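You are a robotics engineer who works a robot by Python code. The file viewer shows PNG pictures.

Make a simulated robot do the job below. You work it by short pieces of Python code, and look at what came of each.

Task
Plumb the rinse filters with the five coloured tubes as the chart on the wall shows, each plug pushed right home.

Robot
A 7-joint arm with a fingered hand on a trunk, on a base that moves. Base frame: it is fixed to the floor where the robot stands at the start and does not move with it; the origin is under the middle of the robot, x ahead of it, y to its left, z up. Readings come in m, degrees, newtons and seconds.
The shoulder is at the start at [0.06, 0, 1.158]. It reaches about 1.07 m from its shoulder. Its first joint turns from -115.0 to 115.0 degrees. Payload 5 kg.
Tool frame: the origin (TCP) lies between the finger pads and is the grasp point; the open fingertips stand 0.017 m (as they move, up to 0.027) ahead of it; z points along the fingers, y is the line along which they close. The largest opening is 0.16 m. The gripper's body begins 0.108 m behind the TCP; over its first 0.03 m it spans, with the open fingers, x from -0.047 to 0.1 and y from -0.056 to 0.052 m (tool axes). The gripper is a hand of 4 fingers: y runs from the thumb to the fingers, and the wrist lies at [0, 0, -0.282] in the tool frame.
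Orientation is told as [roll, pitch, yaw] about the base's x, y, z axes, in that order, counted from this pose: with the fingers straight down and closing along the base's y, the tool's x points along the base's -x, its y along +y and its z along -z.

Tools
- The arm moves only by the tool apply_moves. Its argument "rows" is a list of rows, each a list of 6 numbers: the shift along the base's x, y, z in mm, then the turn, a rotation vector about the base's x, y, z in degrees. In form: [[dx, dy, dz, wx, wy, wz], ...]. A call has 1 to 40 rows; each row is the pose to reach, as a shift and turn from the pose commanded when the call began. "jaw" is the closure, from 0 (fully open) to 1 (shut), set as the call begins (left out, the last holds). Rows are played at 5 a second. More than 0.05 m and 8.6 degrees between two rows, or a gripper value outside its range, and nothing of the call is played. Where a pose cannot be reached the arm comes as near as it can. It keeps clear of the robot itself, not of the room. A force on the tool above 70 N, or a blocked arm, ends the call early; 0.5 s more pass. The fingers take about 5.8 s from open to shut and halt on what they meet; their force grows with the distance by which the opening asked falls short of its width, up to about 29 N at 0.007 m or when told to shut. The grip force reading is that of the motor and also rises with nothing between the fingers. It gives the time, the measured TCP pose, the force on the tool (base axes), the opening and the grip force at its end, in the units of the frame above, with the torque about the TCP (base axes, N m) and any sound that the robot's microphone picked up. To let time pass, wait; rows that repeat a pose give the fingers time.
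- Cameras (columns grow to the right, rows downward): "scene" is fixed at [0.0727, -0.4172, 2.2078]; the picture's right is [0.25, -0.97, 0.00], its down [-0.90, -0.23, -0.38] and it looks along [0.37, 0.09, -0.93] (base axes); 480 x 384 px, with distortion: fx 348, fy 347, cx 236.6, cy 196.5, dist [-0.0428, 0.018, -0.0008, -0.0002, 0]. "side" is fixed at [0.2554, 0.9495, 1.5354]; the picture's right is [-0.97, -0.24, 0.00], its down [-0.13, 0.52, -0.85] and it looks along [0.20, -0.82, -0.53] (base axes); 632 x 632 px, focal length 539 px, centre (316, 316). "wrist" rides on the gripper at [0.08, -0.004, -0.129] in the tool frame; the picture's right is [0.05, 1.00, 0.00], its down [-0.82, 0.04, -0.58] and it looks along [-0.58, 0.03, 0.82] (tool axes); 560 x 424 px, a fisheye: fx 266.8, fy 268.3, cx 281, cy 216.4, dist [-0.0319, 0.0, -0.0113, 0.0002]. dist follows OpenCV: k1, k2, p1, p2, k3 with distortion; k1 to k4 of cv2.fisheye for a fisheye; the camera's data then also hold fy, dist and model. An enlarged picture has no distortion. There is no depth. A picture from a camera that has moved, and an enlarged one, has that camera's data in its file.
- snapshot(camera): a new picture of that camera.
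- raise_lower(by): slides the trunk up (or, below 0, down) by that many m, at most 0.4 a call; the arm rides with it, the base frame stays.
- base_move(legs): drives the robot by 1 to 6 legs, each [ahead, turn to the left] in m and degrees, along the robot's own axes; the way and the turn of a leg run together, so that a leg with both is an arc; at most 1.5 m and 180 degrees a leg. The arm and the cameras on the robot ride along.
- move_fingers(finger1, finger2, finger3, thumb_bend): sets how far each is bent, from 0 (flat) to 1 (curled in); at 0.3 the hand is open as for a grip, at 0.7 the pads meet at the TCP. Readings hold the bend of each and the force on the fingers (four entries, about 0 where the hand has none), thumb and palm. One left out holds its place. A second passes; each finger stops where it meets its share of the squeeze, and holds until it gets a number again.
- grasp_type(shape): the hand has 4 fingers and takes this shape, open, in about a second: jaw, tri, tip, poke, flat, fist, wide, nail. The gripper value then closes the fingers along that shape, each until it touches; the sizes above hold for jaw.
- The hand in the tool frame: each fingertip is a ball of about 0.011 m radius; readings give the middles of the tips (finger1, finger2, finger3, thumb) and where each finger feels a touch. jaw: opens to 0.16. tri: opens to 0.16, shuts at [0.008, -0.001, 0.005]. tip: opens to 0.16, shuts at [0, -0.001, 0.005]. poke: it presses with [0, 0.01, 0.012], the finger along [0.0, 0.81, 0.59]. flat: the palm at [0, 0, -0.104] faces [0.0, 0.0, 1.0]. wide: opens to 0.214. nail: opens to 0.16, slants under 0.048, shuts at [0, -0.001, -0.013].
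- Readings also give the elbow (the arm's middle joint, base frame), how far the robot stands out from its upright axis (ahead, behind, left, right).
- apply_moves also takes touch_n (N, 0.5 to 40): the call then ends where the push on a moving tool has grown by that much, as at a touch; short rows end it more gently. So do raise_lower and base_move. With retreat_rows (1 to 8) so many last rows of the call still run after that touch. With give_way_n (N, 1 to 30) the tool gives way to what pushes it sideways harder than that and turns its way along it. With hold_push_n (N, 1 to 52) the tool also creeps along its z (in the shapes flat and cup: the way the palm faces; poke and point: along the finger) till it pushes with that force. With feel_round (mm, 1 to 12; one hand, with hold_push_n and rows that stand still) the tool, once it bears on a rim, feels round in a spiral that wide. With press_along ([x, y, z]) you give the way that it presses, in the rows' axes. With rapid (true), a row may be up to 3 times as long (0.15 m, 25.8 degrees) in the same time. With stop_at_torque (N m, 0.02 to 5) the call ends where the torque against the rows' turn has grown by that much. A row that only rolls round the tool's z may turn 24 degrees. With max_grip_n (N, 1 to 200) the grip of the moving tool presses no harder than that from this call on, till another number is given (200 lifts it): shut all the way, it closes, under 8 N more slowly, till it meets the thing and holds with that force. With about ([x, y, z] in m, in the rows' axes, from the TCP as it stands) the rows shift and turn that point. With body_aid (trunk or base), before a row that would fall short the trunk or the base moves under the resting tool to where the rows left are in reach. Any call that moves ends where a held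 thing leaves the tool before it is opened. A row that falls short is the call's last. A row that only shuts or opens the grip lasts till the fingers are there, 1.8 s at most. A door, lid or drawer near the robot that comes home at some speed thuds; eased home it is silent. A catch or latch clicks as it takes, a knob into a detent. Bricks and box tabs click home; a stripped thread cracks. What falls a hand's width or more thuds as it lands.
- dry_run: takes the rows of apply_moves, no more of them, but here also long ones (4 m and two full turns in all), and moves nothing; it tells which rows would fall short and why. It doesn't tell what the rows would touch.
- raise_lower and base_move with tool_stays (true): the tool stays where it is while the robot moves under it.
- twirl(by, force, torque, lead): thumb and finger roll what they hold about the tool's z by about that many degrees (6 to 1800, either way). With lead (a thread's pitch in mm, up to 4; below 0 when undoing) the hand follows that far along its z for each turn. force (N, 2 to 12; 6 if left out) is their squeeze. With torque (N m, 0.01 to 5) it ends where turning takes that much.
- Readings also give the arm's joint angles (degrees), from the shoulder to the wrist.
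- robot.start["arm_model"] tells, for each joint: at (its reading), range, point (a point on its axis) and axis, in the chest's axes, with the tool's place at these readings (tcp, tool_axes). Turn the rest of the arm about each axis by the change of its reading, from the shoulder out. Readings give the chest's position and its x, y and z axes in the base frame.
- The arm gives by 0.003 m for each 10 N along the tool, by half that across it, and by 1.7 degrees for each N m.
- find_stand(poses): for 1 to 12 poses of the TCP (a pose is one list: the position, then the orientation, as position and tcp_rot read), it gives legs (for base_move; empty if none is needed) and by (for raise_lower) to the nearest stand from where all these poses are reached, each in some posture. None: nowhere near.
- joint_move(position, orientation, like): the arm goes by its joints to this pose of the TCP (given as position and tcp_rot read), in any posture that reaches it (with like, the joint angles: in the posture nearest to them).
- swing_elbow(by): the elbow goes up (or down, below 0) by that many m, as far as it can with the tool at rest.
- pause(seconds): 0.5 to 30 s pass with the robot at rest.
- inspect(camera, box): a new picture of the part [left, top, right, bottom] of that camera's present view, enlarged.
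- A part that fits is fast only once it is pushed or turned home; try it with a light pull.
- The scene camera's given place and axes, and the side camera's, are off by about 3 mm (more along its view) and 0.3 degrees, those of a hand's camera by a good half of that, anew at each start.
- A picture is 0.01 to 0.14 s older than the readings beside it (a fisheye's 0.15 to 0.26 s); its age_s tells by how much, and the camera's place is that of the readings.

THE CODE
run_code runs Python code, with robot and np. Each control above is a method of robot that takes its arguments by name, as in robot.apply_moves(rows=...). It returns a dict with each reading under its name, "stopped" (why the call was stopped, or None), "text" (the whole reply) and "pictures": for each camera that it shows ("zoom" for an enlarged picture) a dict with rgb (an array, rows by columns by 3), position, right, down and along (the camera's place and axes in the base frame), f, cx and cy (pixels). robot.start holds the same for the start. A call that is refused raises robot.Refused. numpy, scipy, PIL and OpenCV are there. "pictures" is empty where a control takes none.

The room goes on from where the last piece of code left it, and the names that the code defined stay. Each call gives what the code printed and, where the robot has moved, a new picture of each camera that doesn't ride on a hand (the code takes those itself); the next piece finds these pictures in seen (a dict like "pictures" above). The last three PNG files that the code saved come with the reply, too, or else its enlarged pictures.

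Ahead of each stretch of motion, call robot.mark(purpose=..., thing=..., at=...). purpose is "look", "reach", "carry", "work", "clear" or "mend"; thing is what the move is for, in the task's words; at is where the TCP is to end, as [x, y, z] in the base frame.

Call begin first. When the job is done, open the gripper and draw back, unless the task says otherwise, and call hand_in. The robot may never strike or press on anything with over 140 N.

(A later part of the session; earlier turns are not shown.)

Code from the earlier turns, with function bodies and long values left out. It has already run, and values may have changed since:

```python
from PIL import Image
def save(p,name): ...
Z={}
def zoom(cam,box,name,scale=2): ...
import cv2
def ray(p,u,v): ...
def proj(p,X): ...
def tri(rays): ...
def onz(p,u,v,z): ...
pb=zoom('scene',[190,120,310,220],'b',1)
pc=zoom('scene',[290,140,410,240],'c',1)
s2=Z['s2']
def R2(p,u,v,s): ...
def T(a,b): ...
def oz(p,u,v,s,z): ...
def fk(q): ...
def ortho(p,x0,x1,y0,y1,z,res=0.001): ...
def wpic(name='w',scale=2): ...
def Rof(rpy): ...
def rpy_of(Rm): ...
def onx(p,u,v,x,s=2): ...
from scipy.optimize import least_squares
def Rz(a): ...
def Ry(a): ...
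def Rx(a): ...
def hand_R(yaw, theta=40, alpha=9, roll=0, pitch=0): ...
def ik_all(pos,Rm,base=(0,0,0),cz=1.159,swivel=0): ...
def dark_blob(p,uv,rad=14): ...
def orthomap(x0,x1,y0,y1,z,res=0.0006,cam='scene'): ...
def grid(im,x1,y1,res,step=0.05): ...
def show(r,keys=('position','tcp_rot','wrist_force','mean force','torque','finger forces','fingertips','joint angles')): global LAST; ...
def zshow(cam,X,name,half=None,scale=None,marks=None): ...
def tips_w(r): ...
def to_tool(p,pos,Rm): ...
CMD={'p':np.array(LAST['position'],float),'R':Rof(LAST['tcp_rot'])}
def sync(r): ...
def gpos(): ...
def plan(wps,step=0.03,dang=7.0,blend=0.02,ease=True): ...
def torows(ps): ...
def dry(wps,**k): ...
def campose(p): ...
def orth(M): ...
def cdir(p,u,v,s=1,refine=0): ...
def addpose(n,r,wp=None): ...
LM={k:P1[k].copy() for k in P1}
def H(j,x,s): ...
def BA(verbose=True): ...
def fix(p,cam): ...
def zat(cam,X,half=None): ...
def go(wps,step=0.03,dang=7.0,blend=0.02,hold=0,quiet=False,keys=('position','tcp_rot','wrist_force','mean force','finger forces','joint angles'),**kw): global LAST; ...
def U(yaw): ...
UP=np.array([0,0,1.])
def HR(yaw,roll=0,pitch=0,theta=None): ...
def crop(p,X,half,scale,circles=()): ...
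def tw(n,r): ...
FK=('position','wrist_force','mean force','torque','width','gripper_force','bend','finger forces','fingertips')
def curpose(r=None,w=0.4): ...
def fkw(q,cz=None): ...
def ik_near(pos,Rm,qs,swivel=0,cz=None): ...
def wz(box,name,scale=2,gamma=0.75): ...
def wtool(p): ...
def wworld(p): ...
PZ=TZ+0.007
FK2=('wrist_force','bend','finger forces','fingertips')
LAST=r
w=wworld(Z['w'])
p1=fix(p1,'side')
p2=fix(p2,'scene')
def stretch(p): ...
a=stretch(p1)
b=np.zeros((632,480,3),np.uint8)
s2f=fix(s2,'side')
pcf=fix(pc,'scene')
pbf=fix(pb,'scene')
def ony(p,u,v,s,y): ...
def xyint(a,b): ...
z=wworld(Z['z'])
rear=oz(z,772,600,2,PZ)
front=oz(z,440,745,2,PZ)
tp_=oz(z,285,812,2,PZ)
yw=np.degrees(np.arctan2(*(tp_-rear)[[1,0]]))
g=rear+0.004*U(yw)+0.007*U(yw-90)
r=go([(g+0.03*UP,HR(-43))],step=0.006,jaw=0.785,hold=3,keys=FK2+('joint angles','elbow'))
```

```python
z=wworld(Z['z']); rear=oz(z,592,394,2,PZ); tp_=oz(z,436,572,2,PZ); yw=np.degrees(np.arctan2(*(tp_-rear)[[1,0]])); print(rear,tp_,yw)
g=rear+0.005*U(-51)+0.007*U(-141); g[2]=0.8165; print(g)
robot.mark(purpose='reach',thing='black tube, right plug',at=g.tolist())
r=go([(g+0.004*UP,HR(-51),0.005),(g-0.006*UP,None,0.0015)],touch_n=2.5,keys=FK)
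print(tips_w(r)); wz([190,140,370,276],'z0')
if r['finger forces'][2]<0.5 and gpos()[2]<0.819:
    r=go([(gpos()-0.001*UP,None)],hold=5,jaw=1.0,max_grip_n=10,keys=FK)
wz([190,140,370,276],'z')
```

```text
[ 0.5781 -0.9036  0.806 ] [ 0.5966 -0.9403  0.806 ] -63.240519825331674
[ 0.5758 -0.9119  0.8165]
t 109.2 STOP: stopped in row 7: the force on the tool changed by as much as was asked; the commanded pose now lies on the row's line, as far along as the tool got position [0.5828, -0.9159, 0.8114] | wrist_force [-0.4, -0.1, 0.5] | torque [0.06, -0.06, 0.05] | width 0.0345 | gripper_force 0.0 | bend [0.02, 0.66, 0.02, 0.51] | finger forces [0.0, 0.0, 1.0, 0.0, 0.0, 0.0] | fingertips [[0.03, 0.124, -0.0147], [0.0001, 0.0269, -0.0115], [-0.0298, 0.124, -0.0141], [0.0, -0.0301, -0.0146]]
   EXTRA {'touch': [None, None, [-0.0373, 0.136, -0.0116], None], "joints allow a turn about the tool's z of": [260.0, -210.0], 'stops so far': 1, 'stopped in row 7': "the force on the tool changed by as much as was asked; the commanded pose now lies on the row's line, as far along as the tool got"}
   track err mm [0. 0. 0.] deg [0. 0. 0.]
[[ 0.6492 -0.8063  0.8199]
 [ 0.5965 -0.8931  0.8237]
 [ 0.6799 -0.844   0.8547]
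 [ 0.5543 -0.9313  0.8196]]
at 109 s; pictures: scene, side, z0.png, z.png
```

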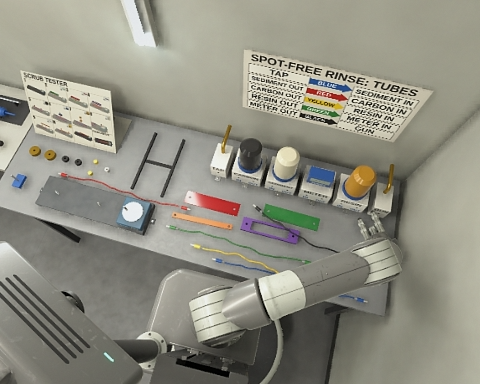

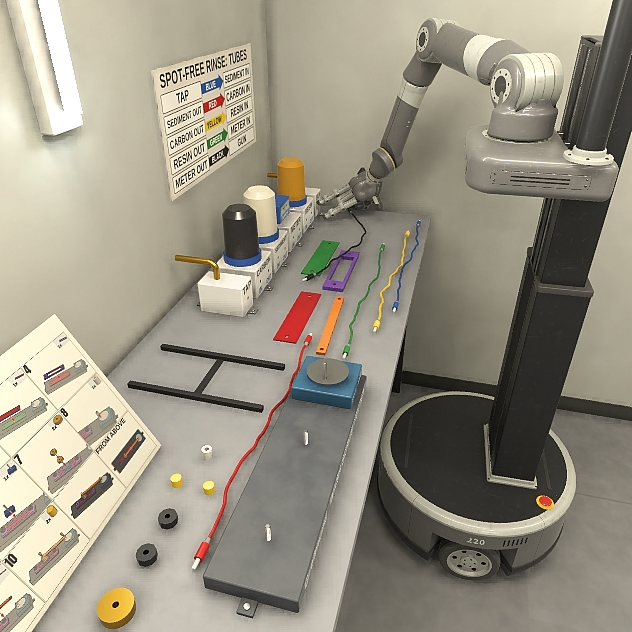

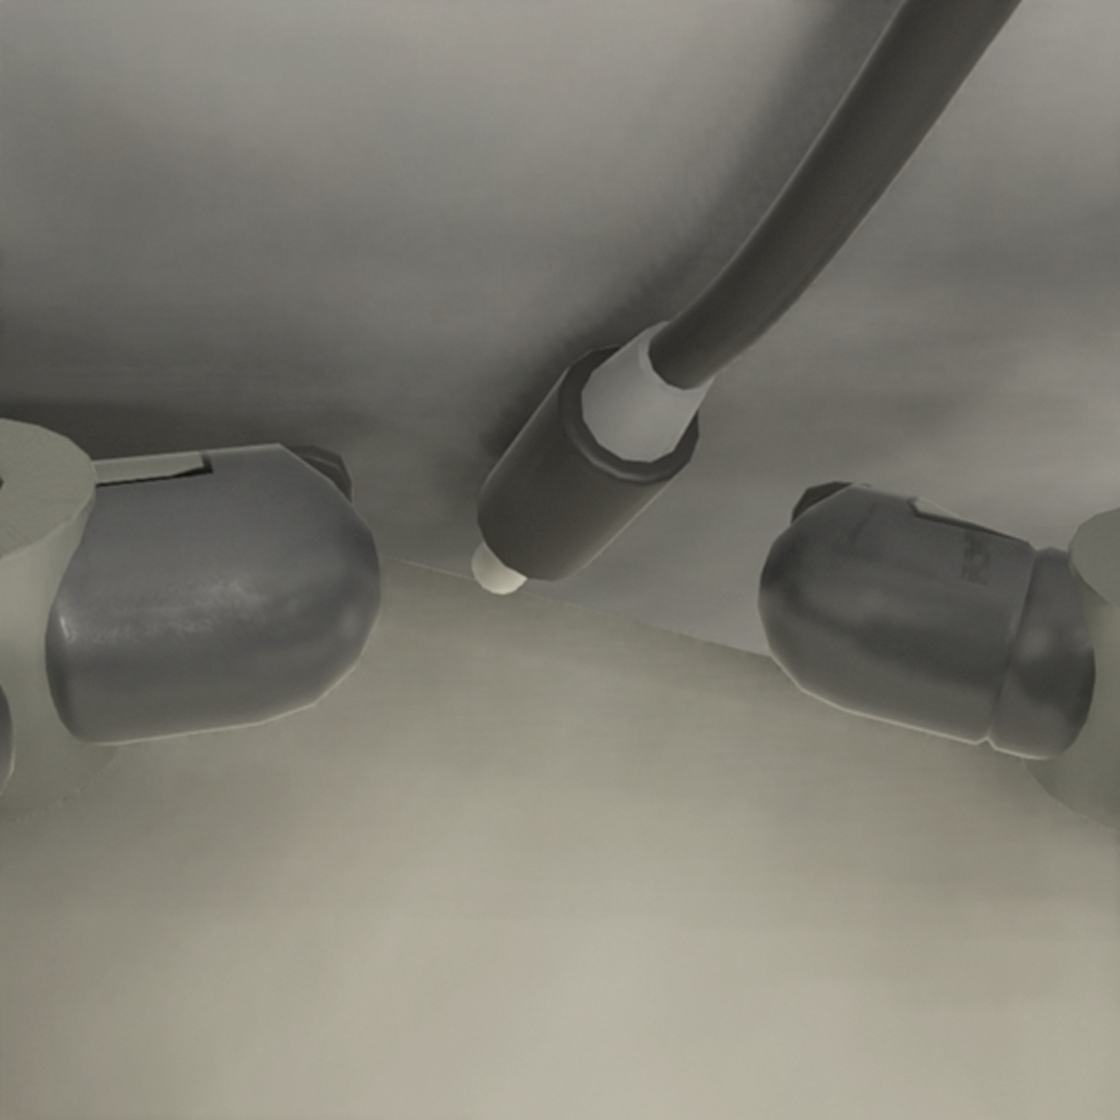

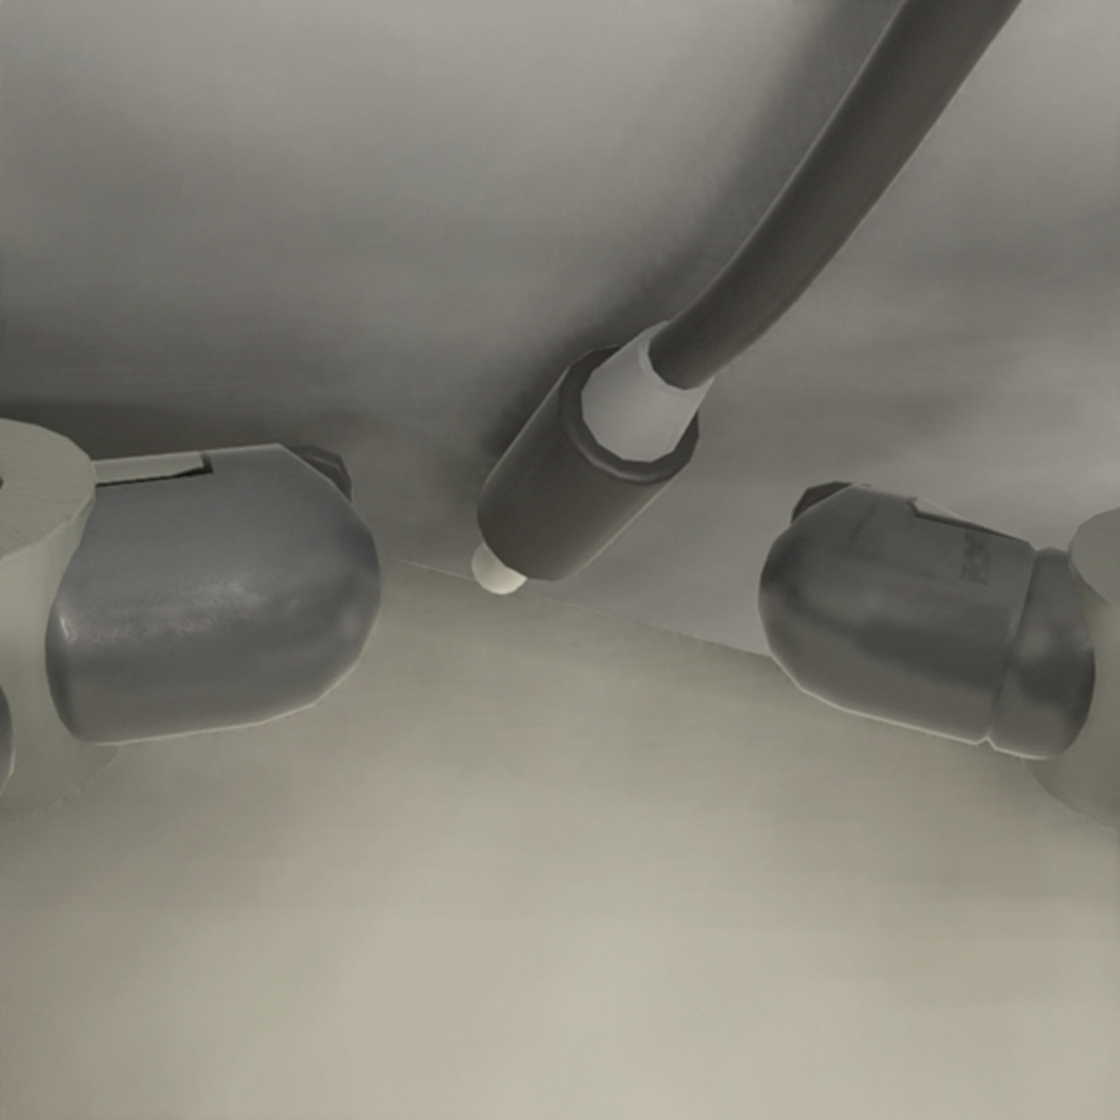

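```python
CMD['R']=HR(-51)
g=gpos()+0.0035*U(-165); g[2]=0.8165
r=go([(g+0.003*UP,HR(-50.5),0.003),(g-0.006*UP,None,0.0015)],touch_n=2.5,keys=FK)
print(tips_w(r)); wz([190,140,370,276],'z0')
if r['finger forces'][2]<0.5 and gpos()[2]<0.819:
    r=go([(gpos()-0.001*UP,None)],hold=5,jaw=1.0,max_grip_n=10,keys=FK)
wz([190,140,370,276],'z')
```

```text
t 111.2 STOP: stopped in row 8: the force on the tool changed by as much as was asked; the commanded pose now lies on the row's line, as far along as the tool got position [0.5797, -0.9161, 0.8057] | wrist_force [0.3, -0.1, 1.4] | torque [-0.04, 0.05, -0.02] | width 0.0345 | gripper_force 0.1 | bend [0.02, 0.66, 0.01, 0.52] | finger forces [0.1, 0.0, 0.0, 0.1, 1.2, 0.1] | fingertips [[0.03, 0.124, -0.0147], [0.0001, 0.0269, -0.0115], [-0.0303, 0.1249, -0.015], [0.0, -0.0301, -0.0146]]
   EXTRA {'touch': [None, None, None, [0.0081, -0.032, -0.0016]], "joints allow a turn about the tool's z of": [260.0, -210.0], 'stops so far': 1, 'stopped in row 8': "the force on the tool changed by as much as was asked; the commanded pose now lies on the row's line, as far along as the tool got"}
   track err mm [0. 0. 0.] deg [0. 0. 0.]
[[ 0.6451 -0.8059  0.814 ]
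 [ 0.5932 -0.8932  0.8179]
 [ 0.6766 -0.8426  0.85  ]
 [ 0.5513 -0.9318  0.8139]]
t 112.9 STOP: None position [0.5784, -0.9148, 0.8051] | wrist_force [1.1, 0.5, 2.1] | mean force [-0.05, -0.02, 1.48] | torque [0.11, -0.03, 0.0] | width 0.0089 | gripper_force 5.4 | bend [0.06, 0.74, 0.06, 0.57] | finger forces [0.7, 4.9, 0.1, 0.0, 4.3, 0.0] | fingertips [[0.0299, 0.1201, -0.0109], [-0.0006, 0.0114, -0.0132], [-0.0303, 0.119, -0.0113], [-0.0002, -0.0195, -0.0132]]
   EXTRA {'touch': [[0.0358, 0.1194, -0.0028], [0.0023, 0.004, -0.0053], None, [-0.002, -0.0099, -0.0027]], "joints allow a turn about the tool's z of": [260.0, -210.0], 'stops so far': 1}
   track err mm [-1.3  1.3  0.4] deg [ 0.1  0.1 -0.1]
at 113 s; pictures: scene, side, z0.png, z.png
```

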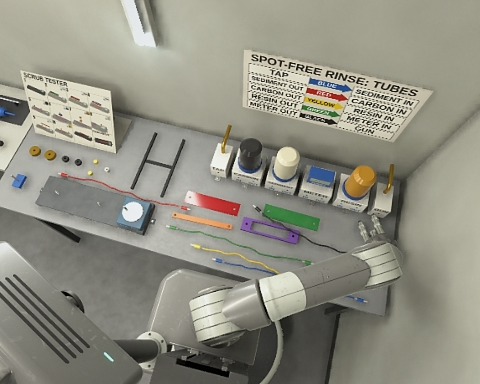

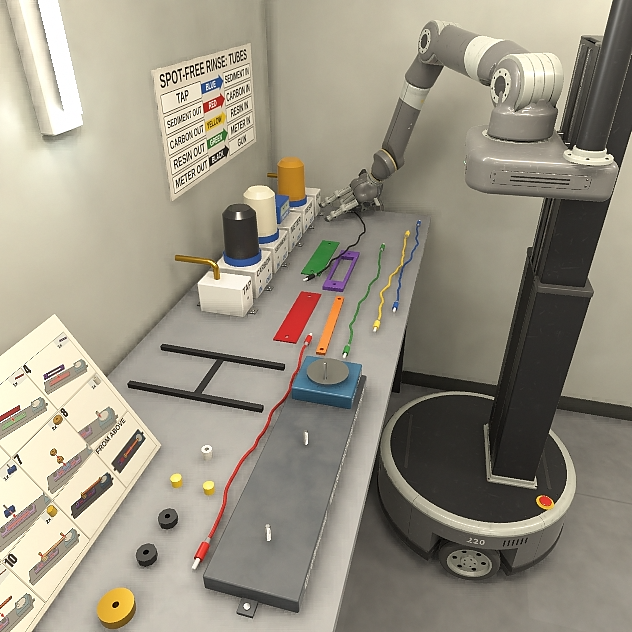

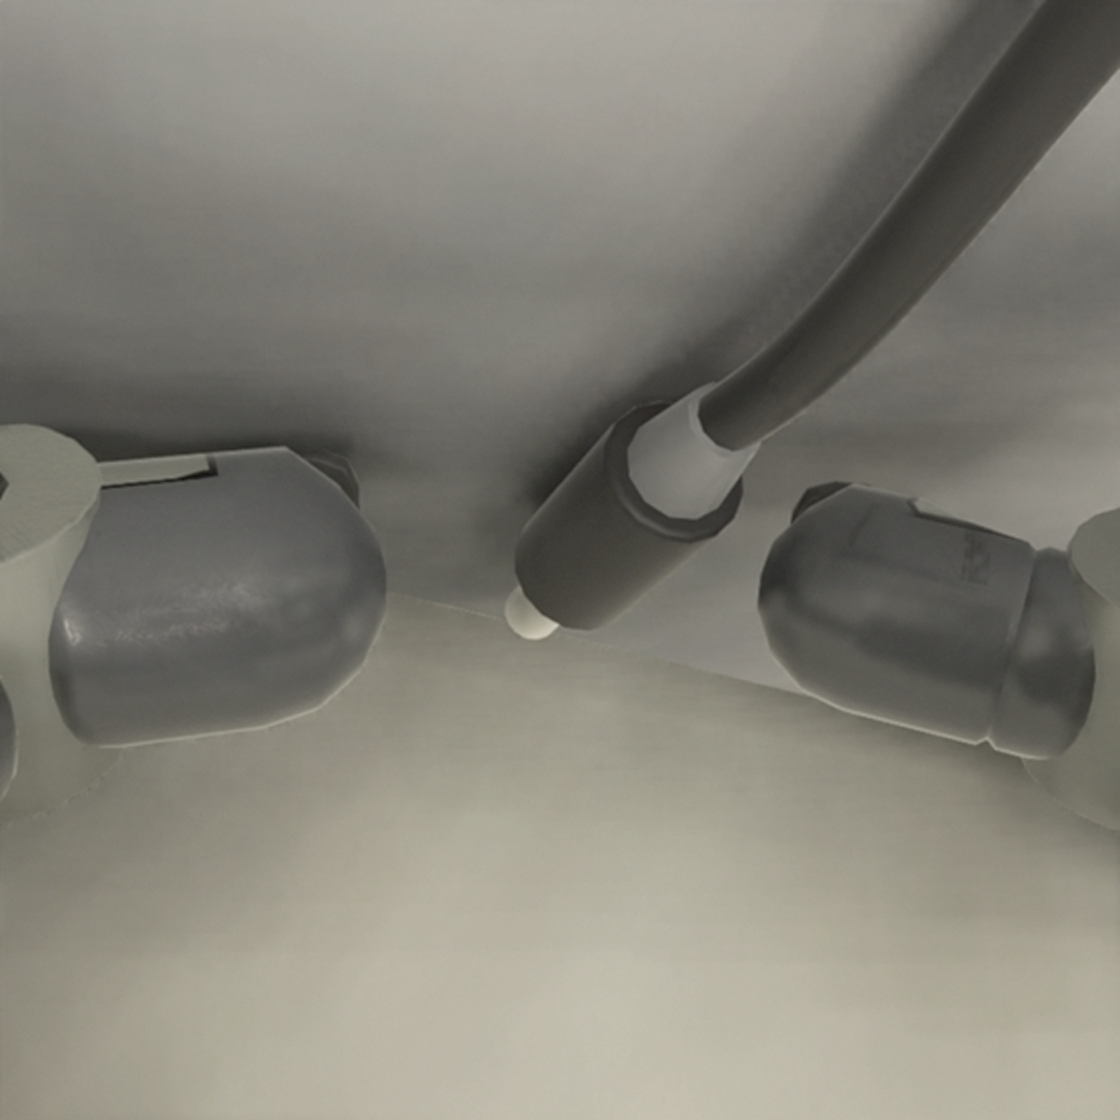

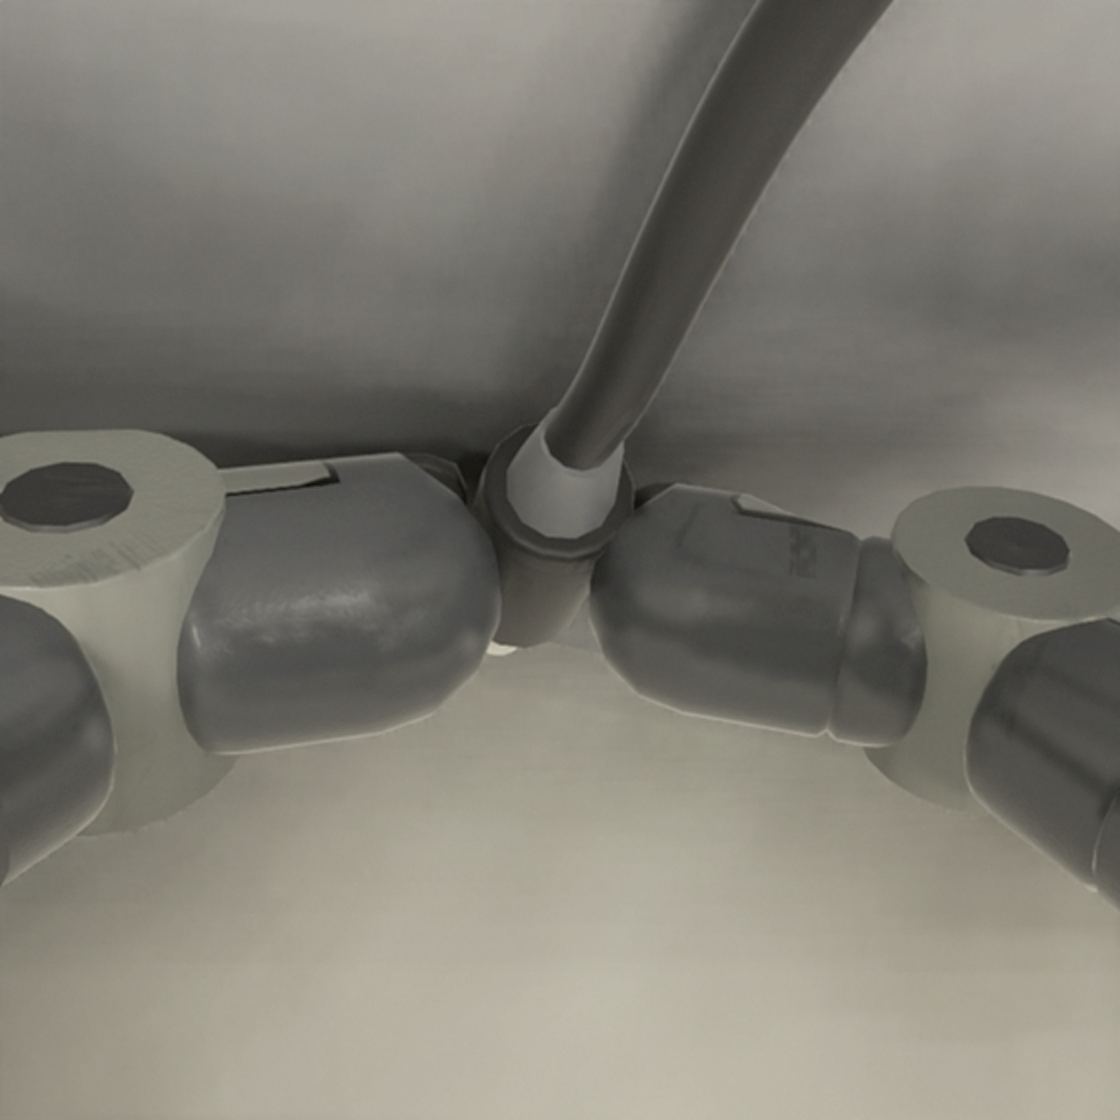

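```python
robot.mark(purpose='carry',thing='black tube, right plug to GUN',at=[0.675,-0.872,0.84])
r=go([(gpos()+0.004*UP,None,0.001),(gpos()+0.016*UP+[-0.002,0.002,0],None,0.005)],jaw=1.0,max_grip_n=24,keys=FK2)
r=robot.move_fingers(finger1=0.0,finger3=0.0); show(r,FK2)
wz([230,165,330,241],'z0')
if min(r['finger forces'][1],r['finger forces'][4])>5:
    r=go([([0.59,-0.875,0.855],HR(-22,-2,8)),([0.63,-0.870,0.848],HR(-1.0,-3))],step=0.012,dang=6,keys=FK2+('joint angles','elbow','stands out'))
    curpose()
wz([230,165,330,241],'z'); c=gpos()+[0.03,0,0]; zshow('side',c,'h6',half=26)
```

```text
t 115.2 STOP: None wrist_force [0.3, 0.4, 1.3] | bend [0.27, 0.74, 0.28, 0.58] | finger forces [0.9, 10.8, 0.0, 0.0, 10.5, 0.0] | fingertips [[0.0301, 0.0946, 0.0051], [-0.0003, 0.011, -0.0102], [-0.0299, 0.0931, 0.0051], [-0.0001, -0.0189, -0.0129]]
   EXTRA {'touch': [[0.0357, 0.0925, 0.0115], [0.0023, 0.0039, -0.0017], None, [-0.0001, -0.0093, -0.0003]], "joints allow a turn about the tool's z of": [270.0, -210.0], 'stops so far': 1}
   track err mm [ 1.1 -0.1 -0.4] deg [ 0.2 -0.2  0.1]
t 116.3 STOP: None wrist_force [0.3, 1.1, 0.0] | bend [0.02, 0.74, 0.02, 0.58] | finger forces [0.1, 13.5, 0.0, 0.0, 13.3, 0.1] | fingertips [[0.0305, 0.124, -0.0133], [-0.0003, 0.011, -0.0102], [-0.0303, 0.1255, -0.0151], [-0.0001, -0.0189, -0.0129]]
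   EXTRA {'touch': [None, [0.0009, 0.005, -0.0023], None, [0.0015, -0.0096, -0.0012]], 'stops so far': 1}
t 118.8 STOP: None wrist_force [0.3, 0.1, 0.4] | bend [0.01, 0.74, 0.0, 0.58] | finger forces [0.0, 13.0, 0.1, 0.0, 12.5, 0.0] | fingertips [[0.0297, 0.1258, -0.0163], [-0.0003, 0.011, -0.0102], [-0.0305, 0.1256, -0.0156], [-0.0001, -0.0189, -0.0129]] | joint angles [60.1, 79.3, 5.0, 67.0, -110.8, -38.1, -12.4] | elbow [0.318, -0.6914, 1.3731] | stands out [0.598, 0.302, 0.345, 0.606]
   EXTRA {'touch': [None, [0.0033, 0.0043, -0.0021], None, [0.0026, -0.0095, -0.0008]], "joints allow a turn about the tool's z of": [180.0, -180.0], 'stops so far': 1}
   track err mm [-0.2 -0.4  0.9] deg [-0.2  0.1 -0.1]
at 120 s; pictures: scene, side, z0.png, z.png, h6.png
```

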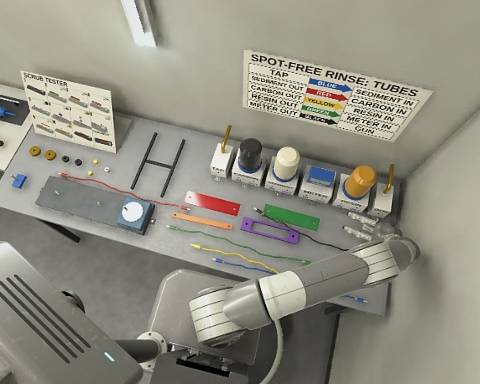

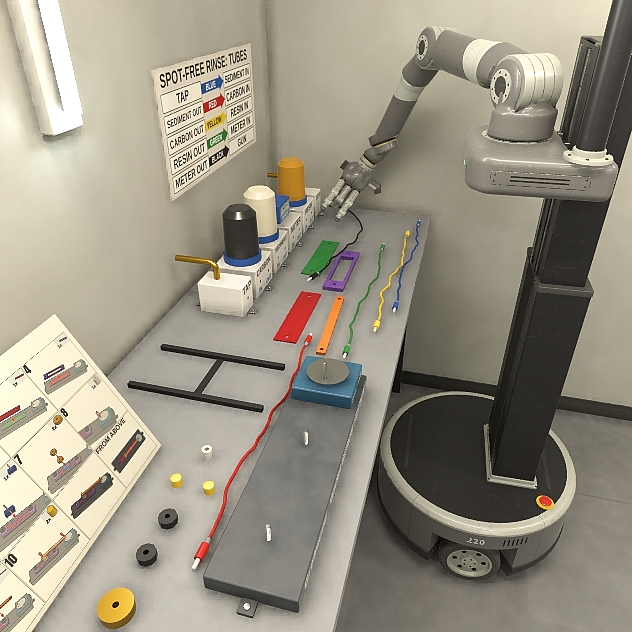

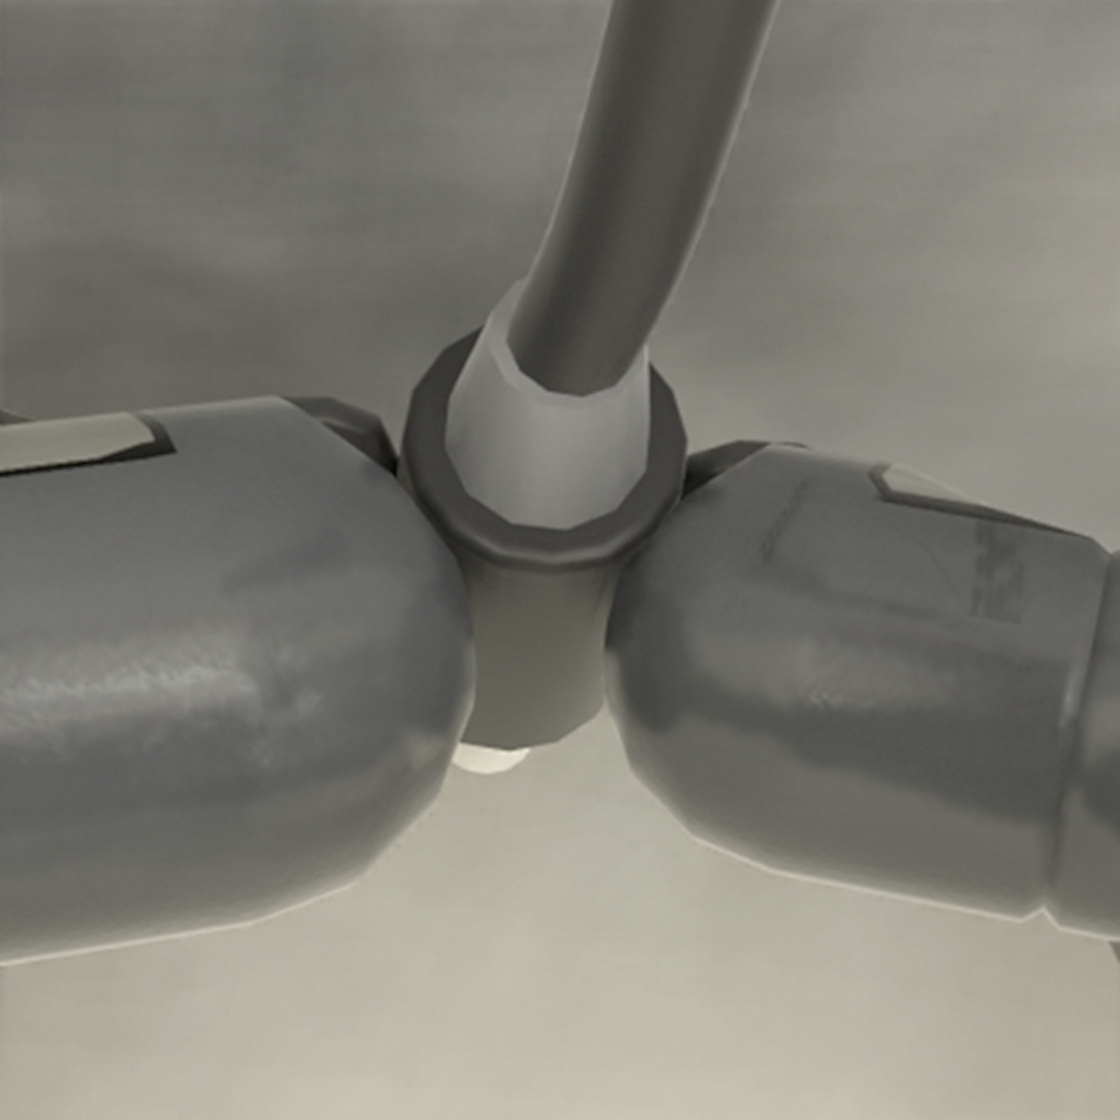

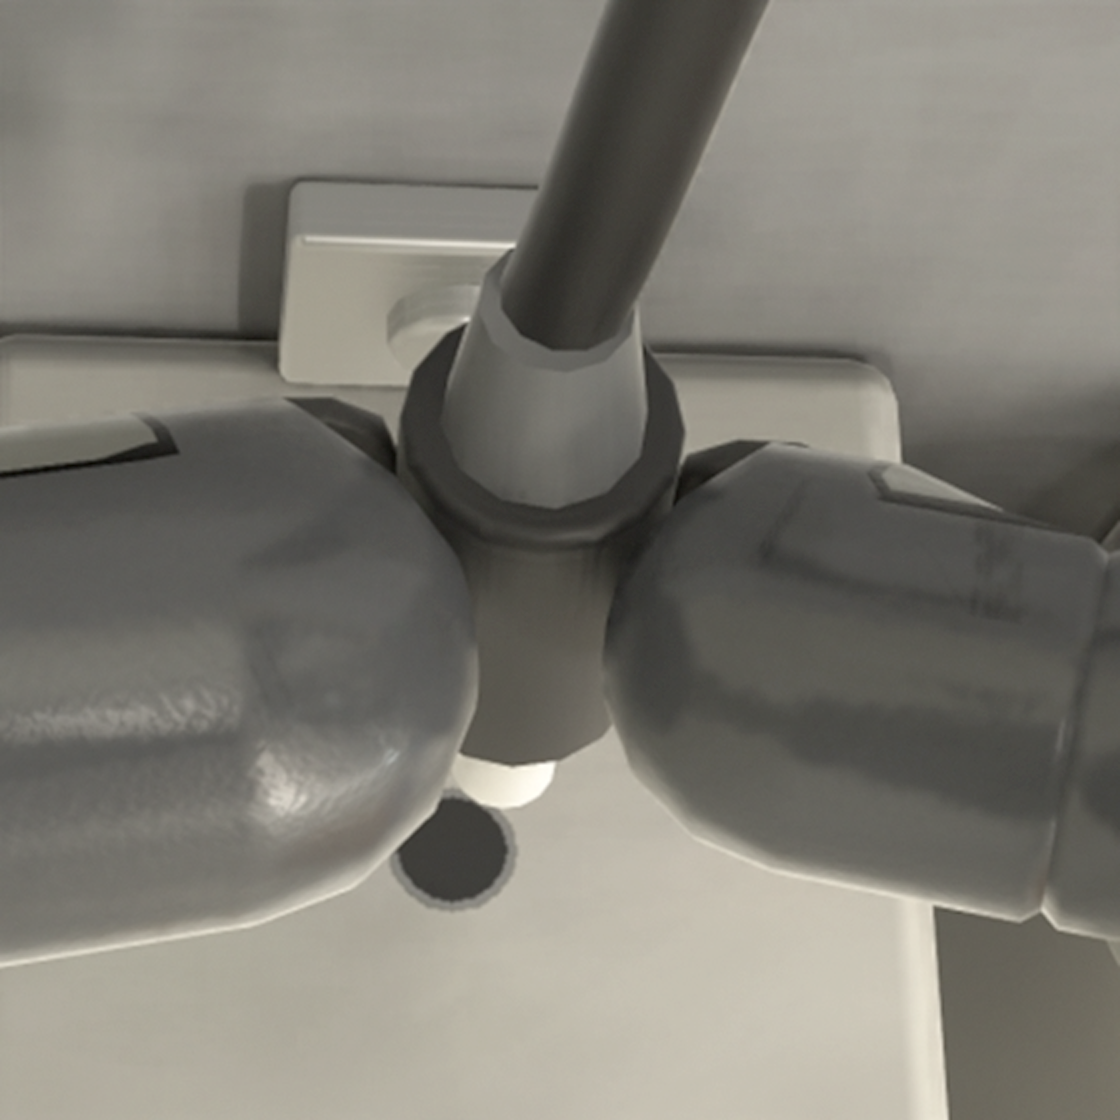

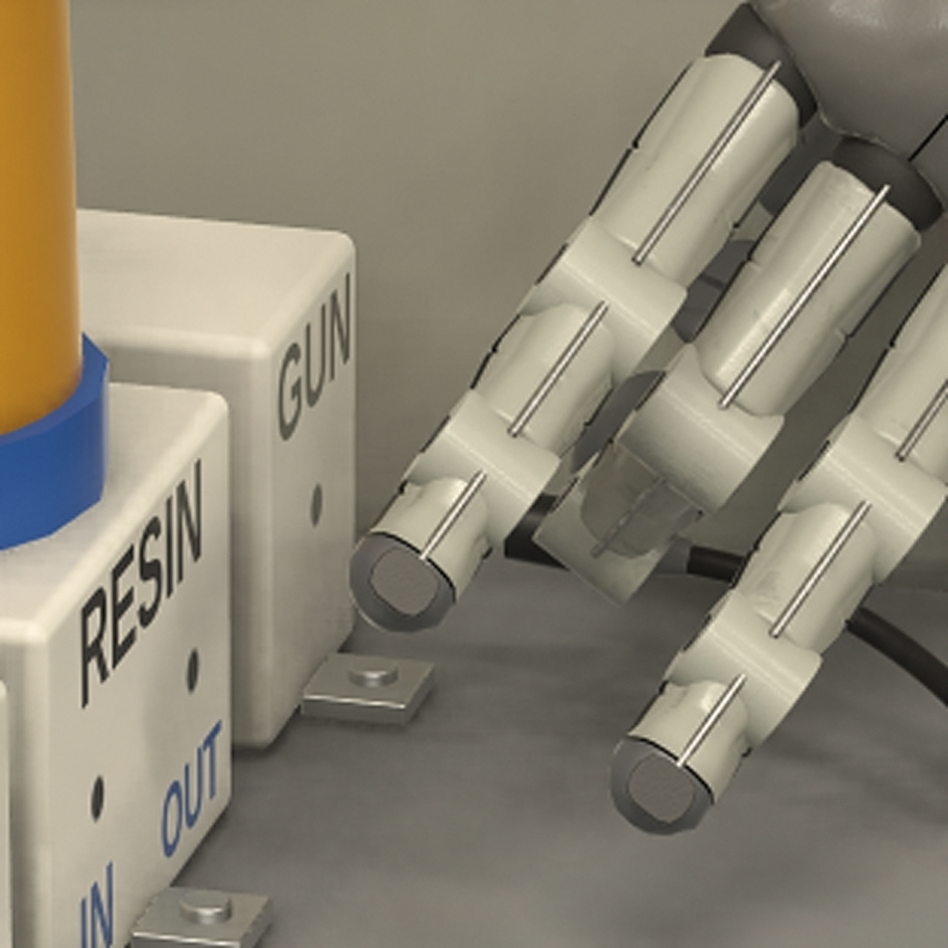

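```python
NRM=U(-1.35)   # into the boxes
LB,LT=0.026,0.042
RINGS={'rear':(0.0008,0.0069),'front':(0.0256,0.0069),'pin':(0.0408,0.00312)}
def fit_plug(zt,pts,s=2,extra=(),prior_h=(0.0085,0.001)):
    R36=hand_R(0,36,0)   # tool -> nominal plug frame
    def unp(x):
        a=R36.T@(Rz(x[3])@Ry(-x[4])@[1,0,0]); c=np.array([0,-0.003,-0.0118])+R36.T@(x[:3]/1000); return c,a
    rays=[(k,R2(zt,u,v,s)) for k in pts for u,v in pts[k]]
    def res(x):
        c,a=unp(x); out=[]
        for k,(o,dd) in rays:
            s_,r_=RINGS[k]; cc=c+a*s_; X=o+dd*((cc-o)@a)/(dd@a); out.append((np.linalg.norm(X-cc)-r_)/0.00012)
        for (o,dd),s_,sg in extra: out.extend(np.cross(c+a*s_-o,dd)/sg)
        h=-(x[2]-x[0]*np.tan(np.radians(x[4])))/1000
        out.append((h-prior_h[0])/prior_h[1]); return np.array(out)
    o=least_squares(res,[-5,0,-9,0,0]); c,a=unp(o.x); sd=np.sqrt(np.diag(np.linalg.inv(o.jac.T@o.jac)))
    print('plug rear fwd,left,up mm / yaw,pitch',np.round(o.x,1),'+-',np.round(sd,1),'rms',round(float(np.sqrt(np.mean(o.fun**2))),2))
    return c,a
def draw_plug(im,p,c,a,s,col=(255,0,255)):
    e1=np.cross(a,[0.3,0.5,0.8]); e1/=np.linalg.norm(e1); e2=np.cross(a,e1); t=np.linspace(0,2*np.pi,40)[:,None]
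    for s_,r_ in list(RINGS.values())+[(-0.0102,0.0036)]:
        uv=(proj(p,c+a*s_+r_*(np.cos(t)*e1+np.sin(t)*e2))+.5)*s-.5
        cv2.polylines(im,[np.round(uv*16).astype(np.int32)],True,col,1,cv2.LINE_AA,4)
def overlay(name,p,c,a,s,marks=()):
    im=np.array(Image.open(name+'.png').convert('RGB')); draw_plug(im,p,c,a,s)
    for m in marks:
        u,v=(proj(p,m)+.5)*s-.5; cv2.drawMarker(im,(int(round(u)),int(round(v))),(0,255,0),cv2.MARKER_CROSS,11,1)
    Image.fromarray(im).save(name+'o.png')
def hole_from(z,u,v,port,s=2):
    o,dd=R2(wworld(z),u,v,s); return o+dd*((LM[port]-o)@NRM)/(dd@NRM)
zt=wtool(Z['z'])
pts={'rear':[(400,420),(413,376),(445,340),(657,355),(677,380),(685,432),(678,475)],'front':[(470,755),(514,767),(568,759),(605,733)],'pin':[(455,780),(470,798),(500,808),(530,802),(548,785),(555,765)]}
PC,PA=fit_plug(zt,pts)
cw=CMD['p']+CMD['R']@PC; aw=CMD['R']@PA; Hh=hole_from(Z['z'],453.5,849,'GUN')
print('tip',cw+LT*aw,'axis',aw,'hole',Hh,LM['GUN'],'dia',np.linalg.norm(hole_from(Z['z'],390,849,'GUN')-hole_from(Z['z'],517,849,'GUN')),np.linalg.norm(hole_from(Z['z'],399,849,'GUN')-hole_from(Z['z'],508,849,'GUN')))
overlay('z',zt,PC,PA,2); overlay('h6',Z['h6'],cw,aw,1.5,[Hh])
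```

```text
plug rear fwd,left,up mm / yaw,pitch [ -5.3  -0.  -10.1  -1.5   6.1] +- [0.7 0.1 0.3 0.1 0.3] rms 0.72
tip [ 0.6669 -0.8695  0.842 ] axis [0.994  0.0317 0.1052] hole [ 0.6907 -0.8708  0.8404] [ 0.6907 -0.8717  0.8371] dia 0.008739881828817249 0.007501141082731955
at 120 s; pictures: zo.png, h6o.png
```

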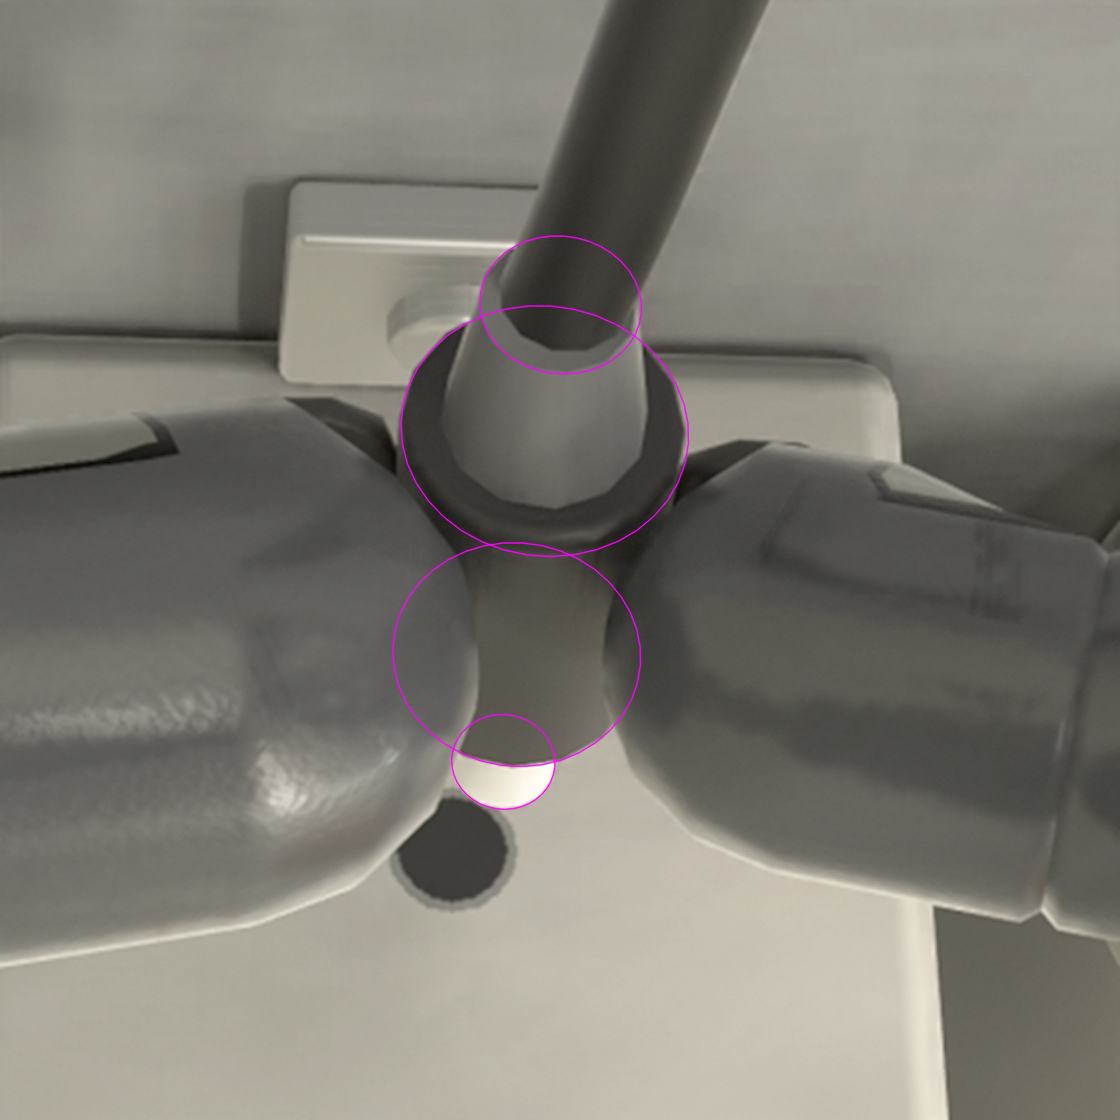

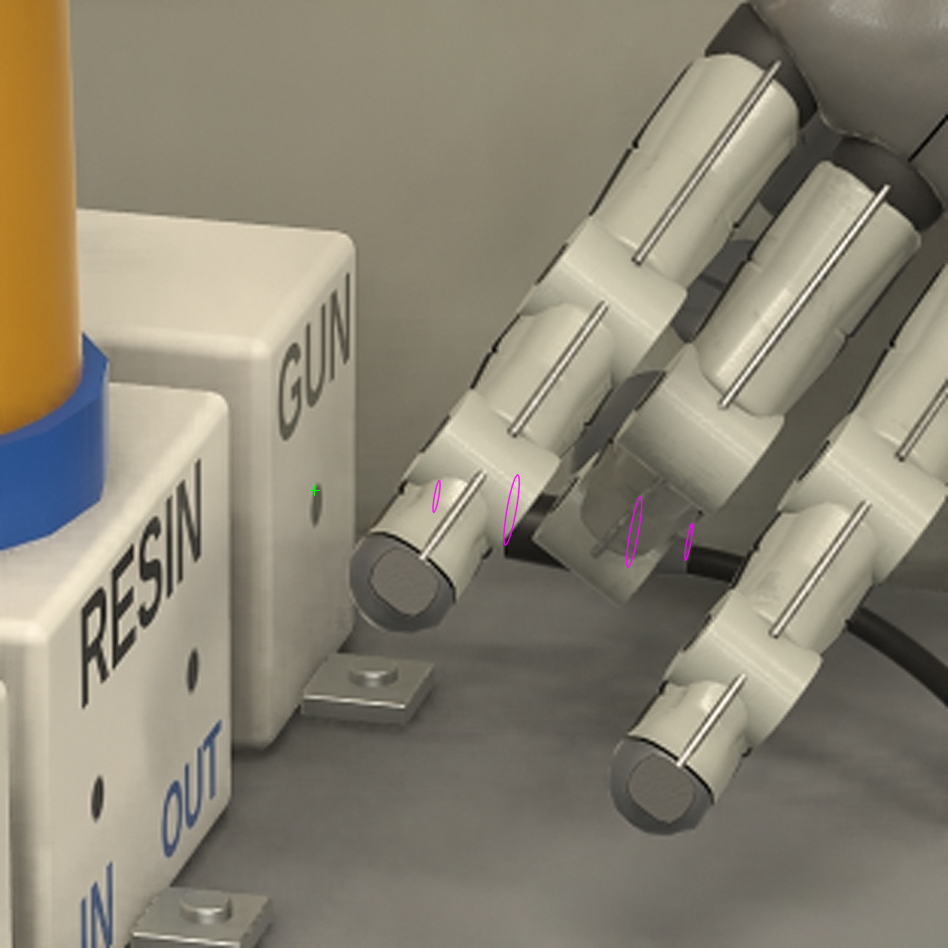

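```python
def Rfor(psi=0,pitch=0,rho=0):
    # hand orientation that points the held plug along the port axis (+psi yaw, +pitch nose-up), rolled by rho (finger side up)
    y=np.array([0,1.,0])-PA*PA[1]; y/=np.linalg.norm(y); Mt=np.stack([PA,y,np.cross(PA,y)],1)
    return Rz(-1.35+psi)@Ry(-pitch)@Rx(rho)@Mt.T
def clear(Rm,port,depth=0.016,Hh=None):
    Hh=LM[port] if Hh is None else Hh
    piv=PC+0.011*PA; p=Hh+NRM*(depth-0.031)-Rm@piv
    out=[]
    for n,x,rad in [('f3nail',[-0.0373,0.136,-0.0125],0),('f3tip',[-0.03,0.1255,-0.0155],0.0102),('f3dip',[-0.03,0.108,-0.03],0.0105),('thumb',[0,-0.0189,-0.013],.012),('thnail',[-0.007,-0.011,-0.002],0),('f2nail',[-0.006,0.004,-0.002],0),('thdip',[0,-0.041,-0.018],.0125),('thpip',[0,-0.068,-0.053],.015),('block',[-0.066,0,-0.108],0),('wrist',[0,0,-0.282],0)]:
        X=p+Rm@x; out.append('%s gap %.1f y %.3f z %.3f'%(n,((Hh-X)@NRM-rad)*1000,X[1],X[2]))
    print(' | '.join(out))
clear(Rfor(2.5,2,2),'GUN',0.008); clear(Rfor(6,4,2),'GUN')
GO=PC+LT*PA
r=go([(Hh-0.0025*NRM,Rfor(2.5,2,2))],step=0.005,dang=2,keys=FK2+('stands out',))
curpose(w=0.25)
wz([230,165,330,241],'z'); zshow('side',LM['GUN'],'h6',half=26)
```

```text
f3nail gap 6.6 y -0.732 z 0.872 | f3tip gap 3.4 y -0.743 z 0.870 | f3dip gap 9.5 y -0.761 z 0.882 | thumb gap 15.5 y -0.887 z 0.847 | thnail gap 16.3 y -0.879 z 0.842 | f2nail gap 18.3 y -0.864 z 0.842 | thdip gap 16.1 y -0.910 z 0.850 | thpip gap 30.0 y -0.939 z 0.879 | block gap 22.8 y -0.872 z 0.963 | wrist gap 170.2 y -0.883 z 1.076
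f3nail gap 8.4 y -0.731 z 0.872 | f3tip gap 4.4 y -0.742 z 0.870 | f3dip gap 9.8 y -0.761 z 0.882 | thumb gap 6.8 y -0.888 z 0.847 | thnail gap 8.1 y -0.879 z 0.842 | f2nail gap 10.9 y -0.864 z 0.842 | thdip gap 6.1 y -0.910 z 0.850 | thpip gap 19.3 y -0.940 z 0.878 | block gap 19.1 y -0.873 z 0.963 | wrist gap 169.2 y -0.893 z 1.070
t 126.1 STOP: None wrist_force [0.5, 0.1, -0.4] | bend [0.01, 0.74, 0.0, 0.59] | finger forces [0.0, 12.1, 0.0, 0.1, 12.2, 0.0] | fingertips [[0.0297, 0.1258, -0.0163], [-0.0003, 0.011, -0.0102], [-0.0305, 0.1256, -0.0156], [-0.0001, -0.0189, -0.0129]] | stands out [0.623, 0.302, 0.345, 0.606]
   EXTRA {'touch': [None, [0.0024, 0.0041, -0.0003], None, [0.0001, -0.0091, -0.0006]], "joints allow a turn about the tool's z of": [180.0, -190.0], 'stops so far': 1}
   track err mm [-1.8  0.3 -0.1] deg [-0.1 -0.1 -0.5]
at 128 s; pictures: scene, side, z.png, h6.png
```

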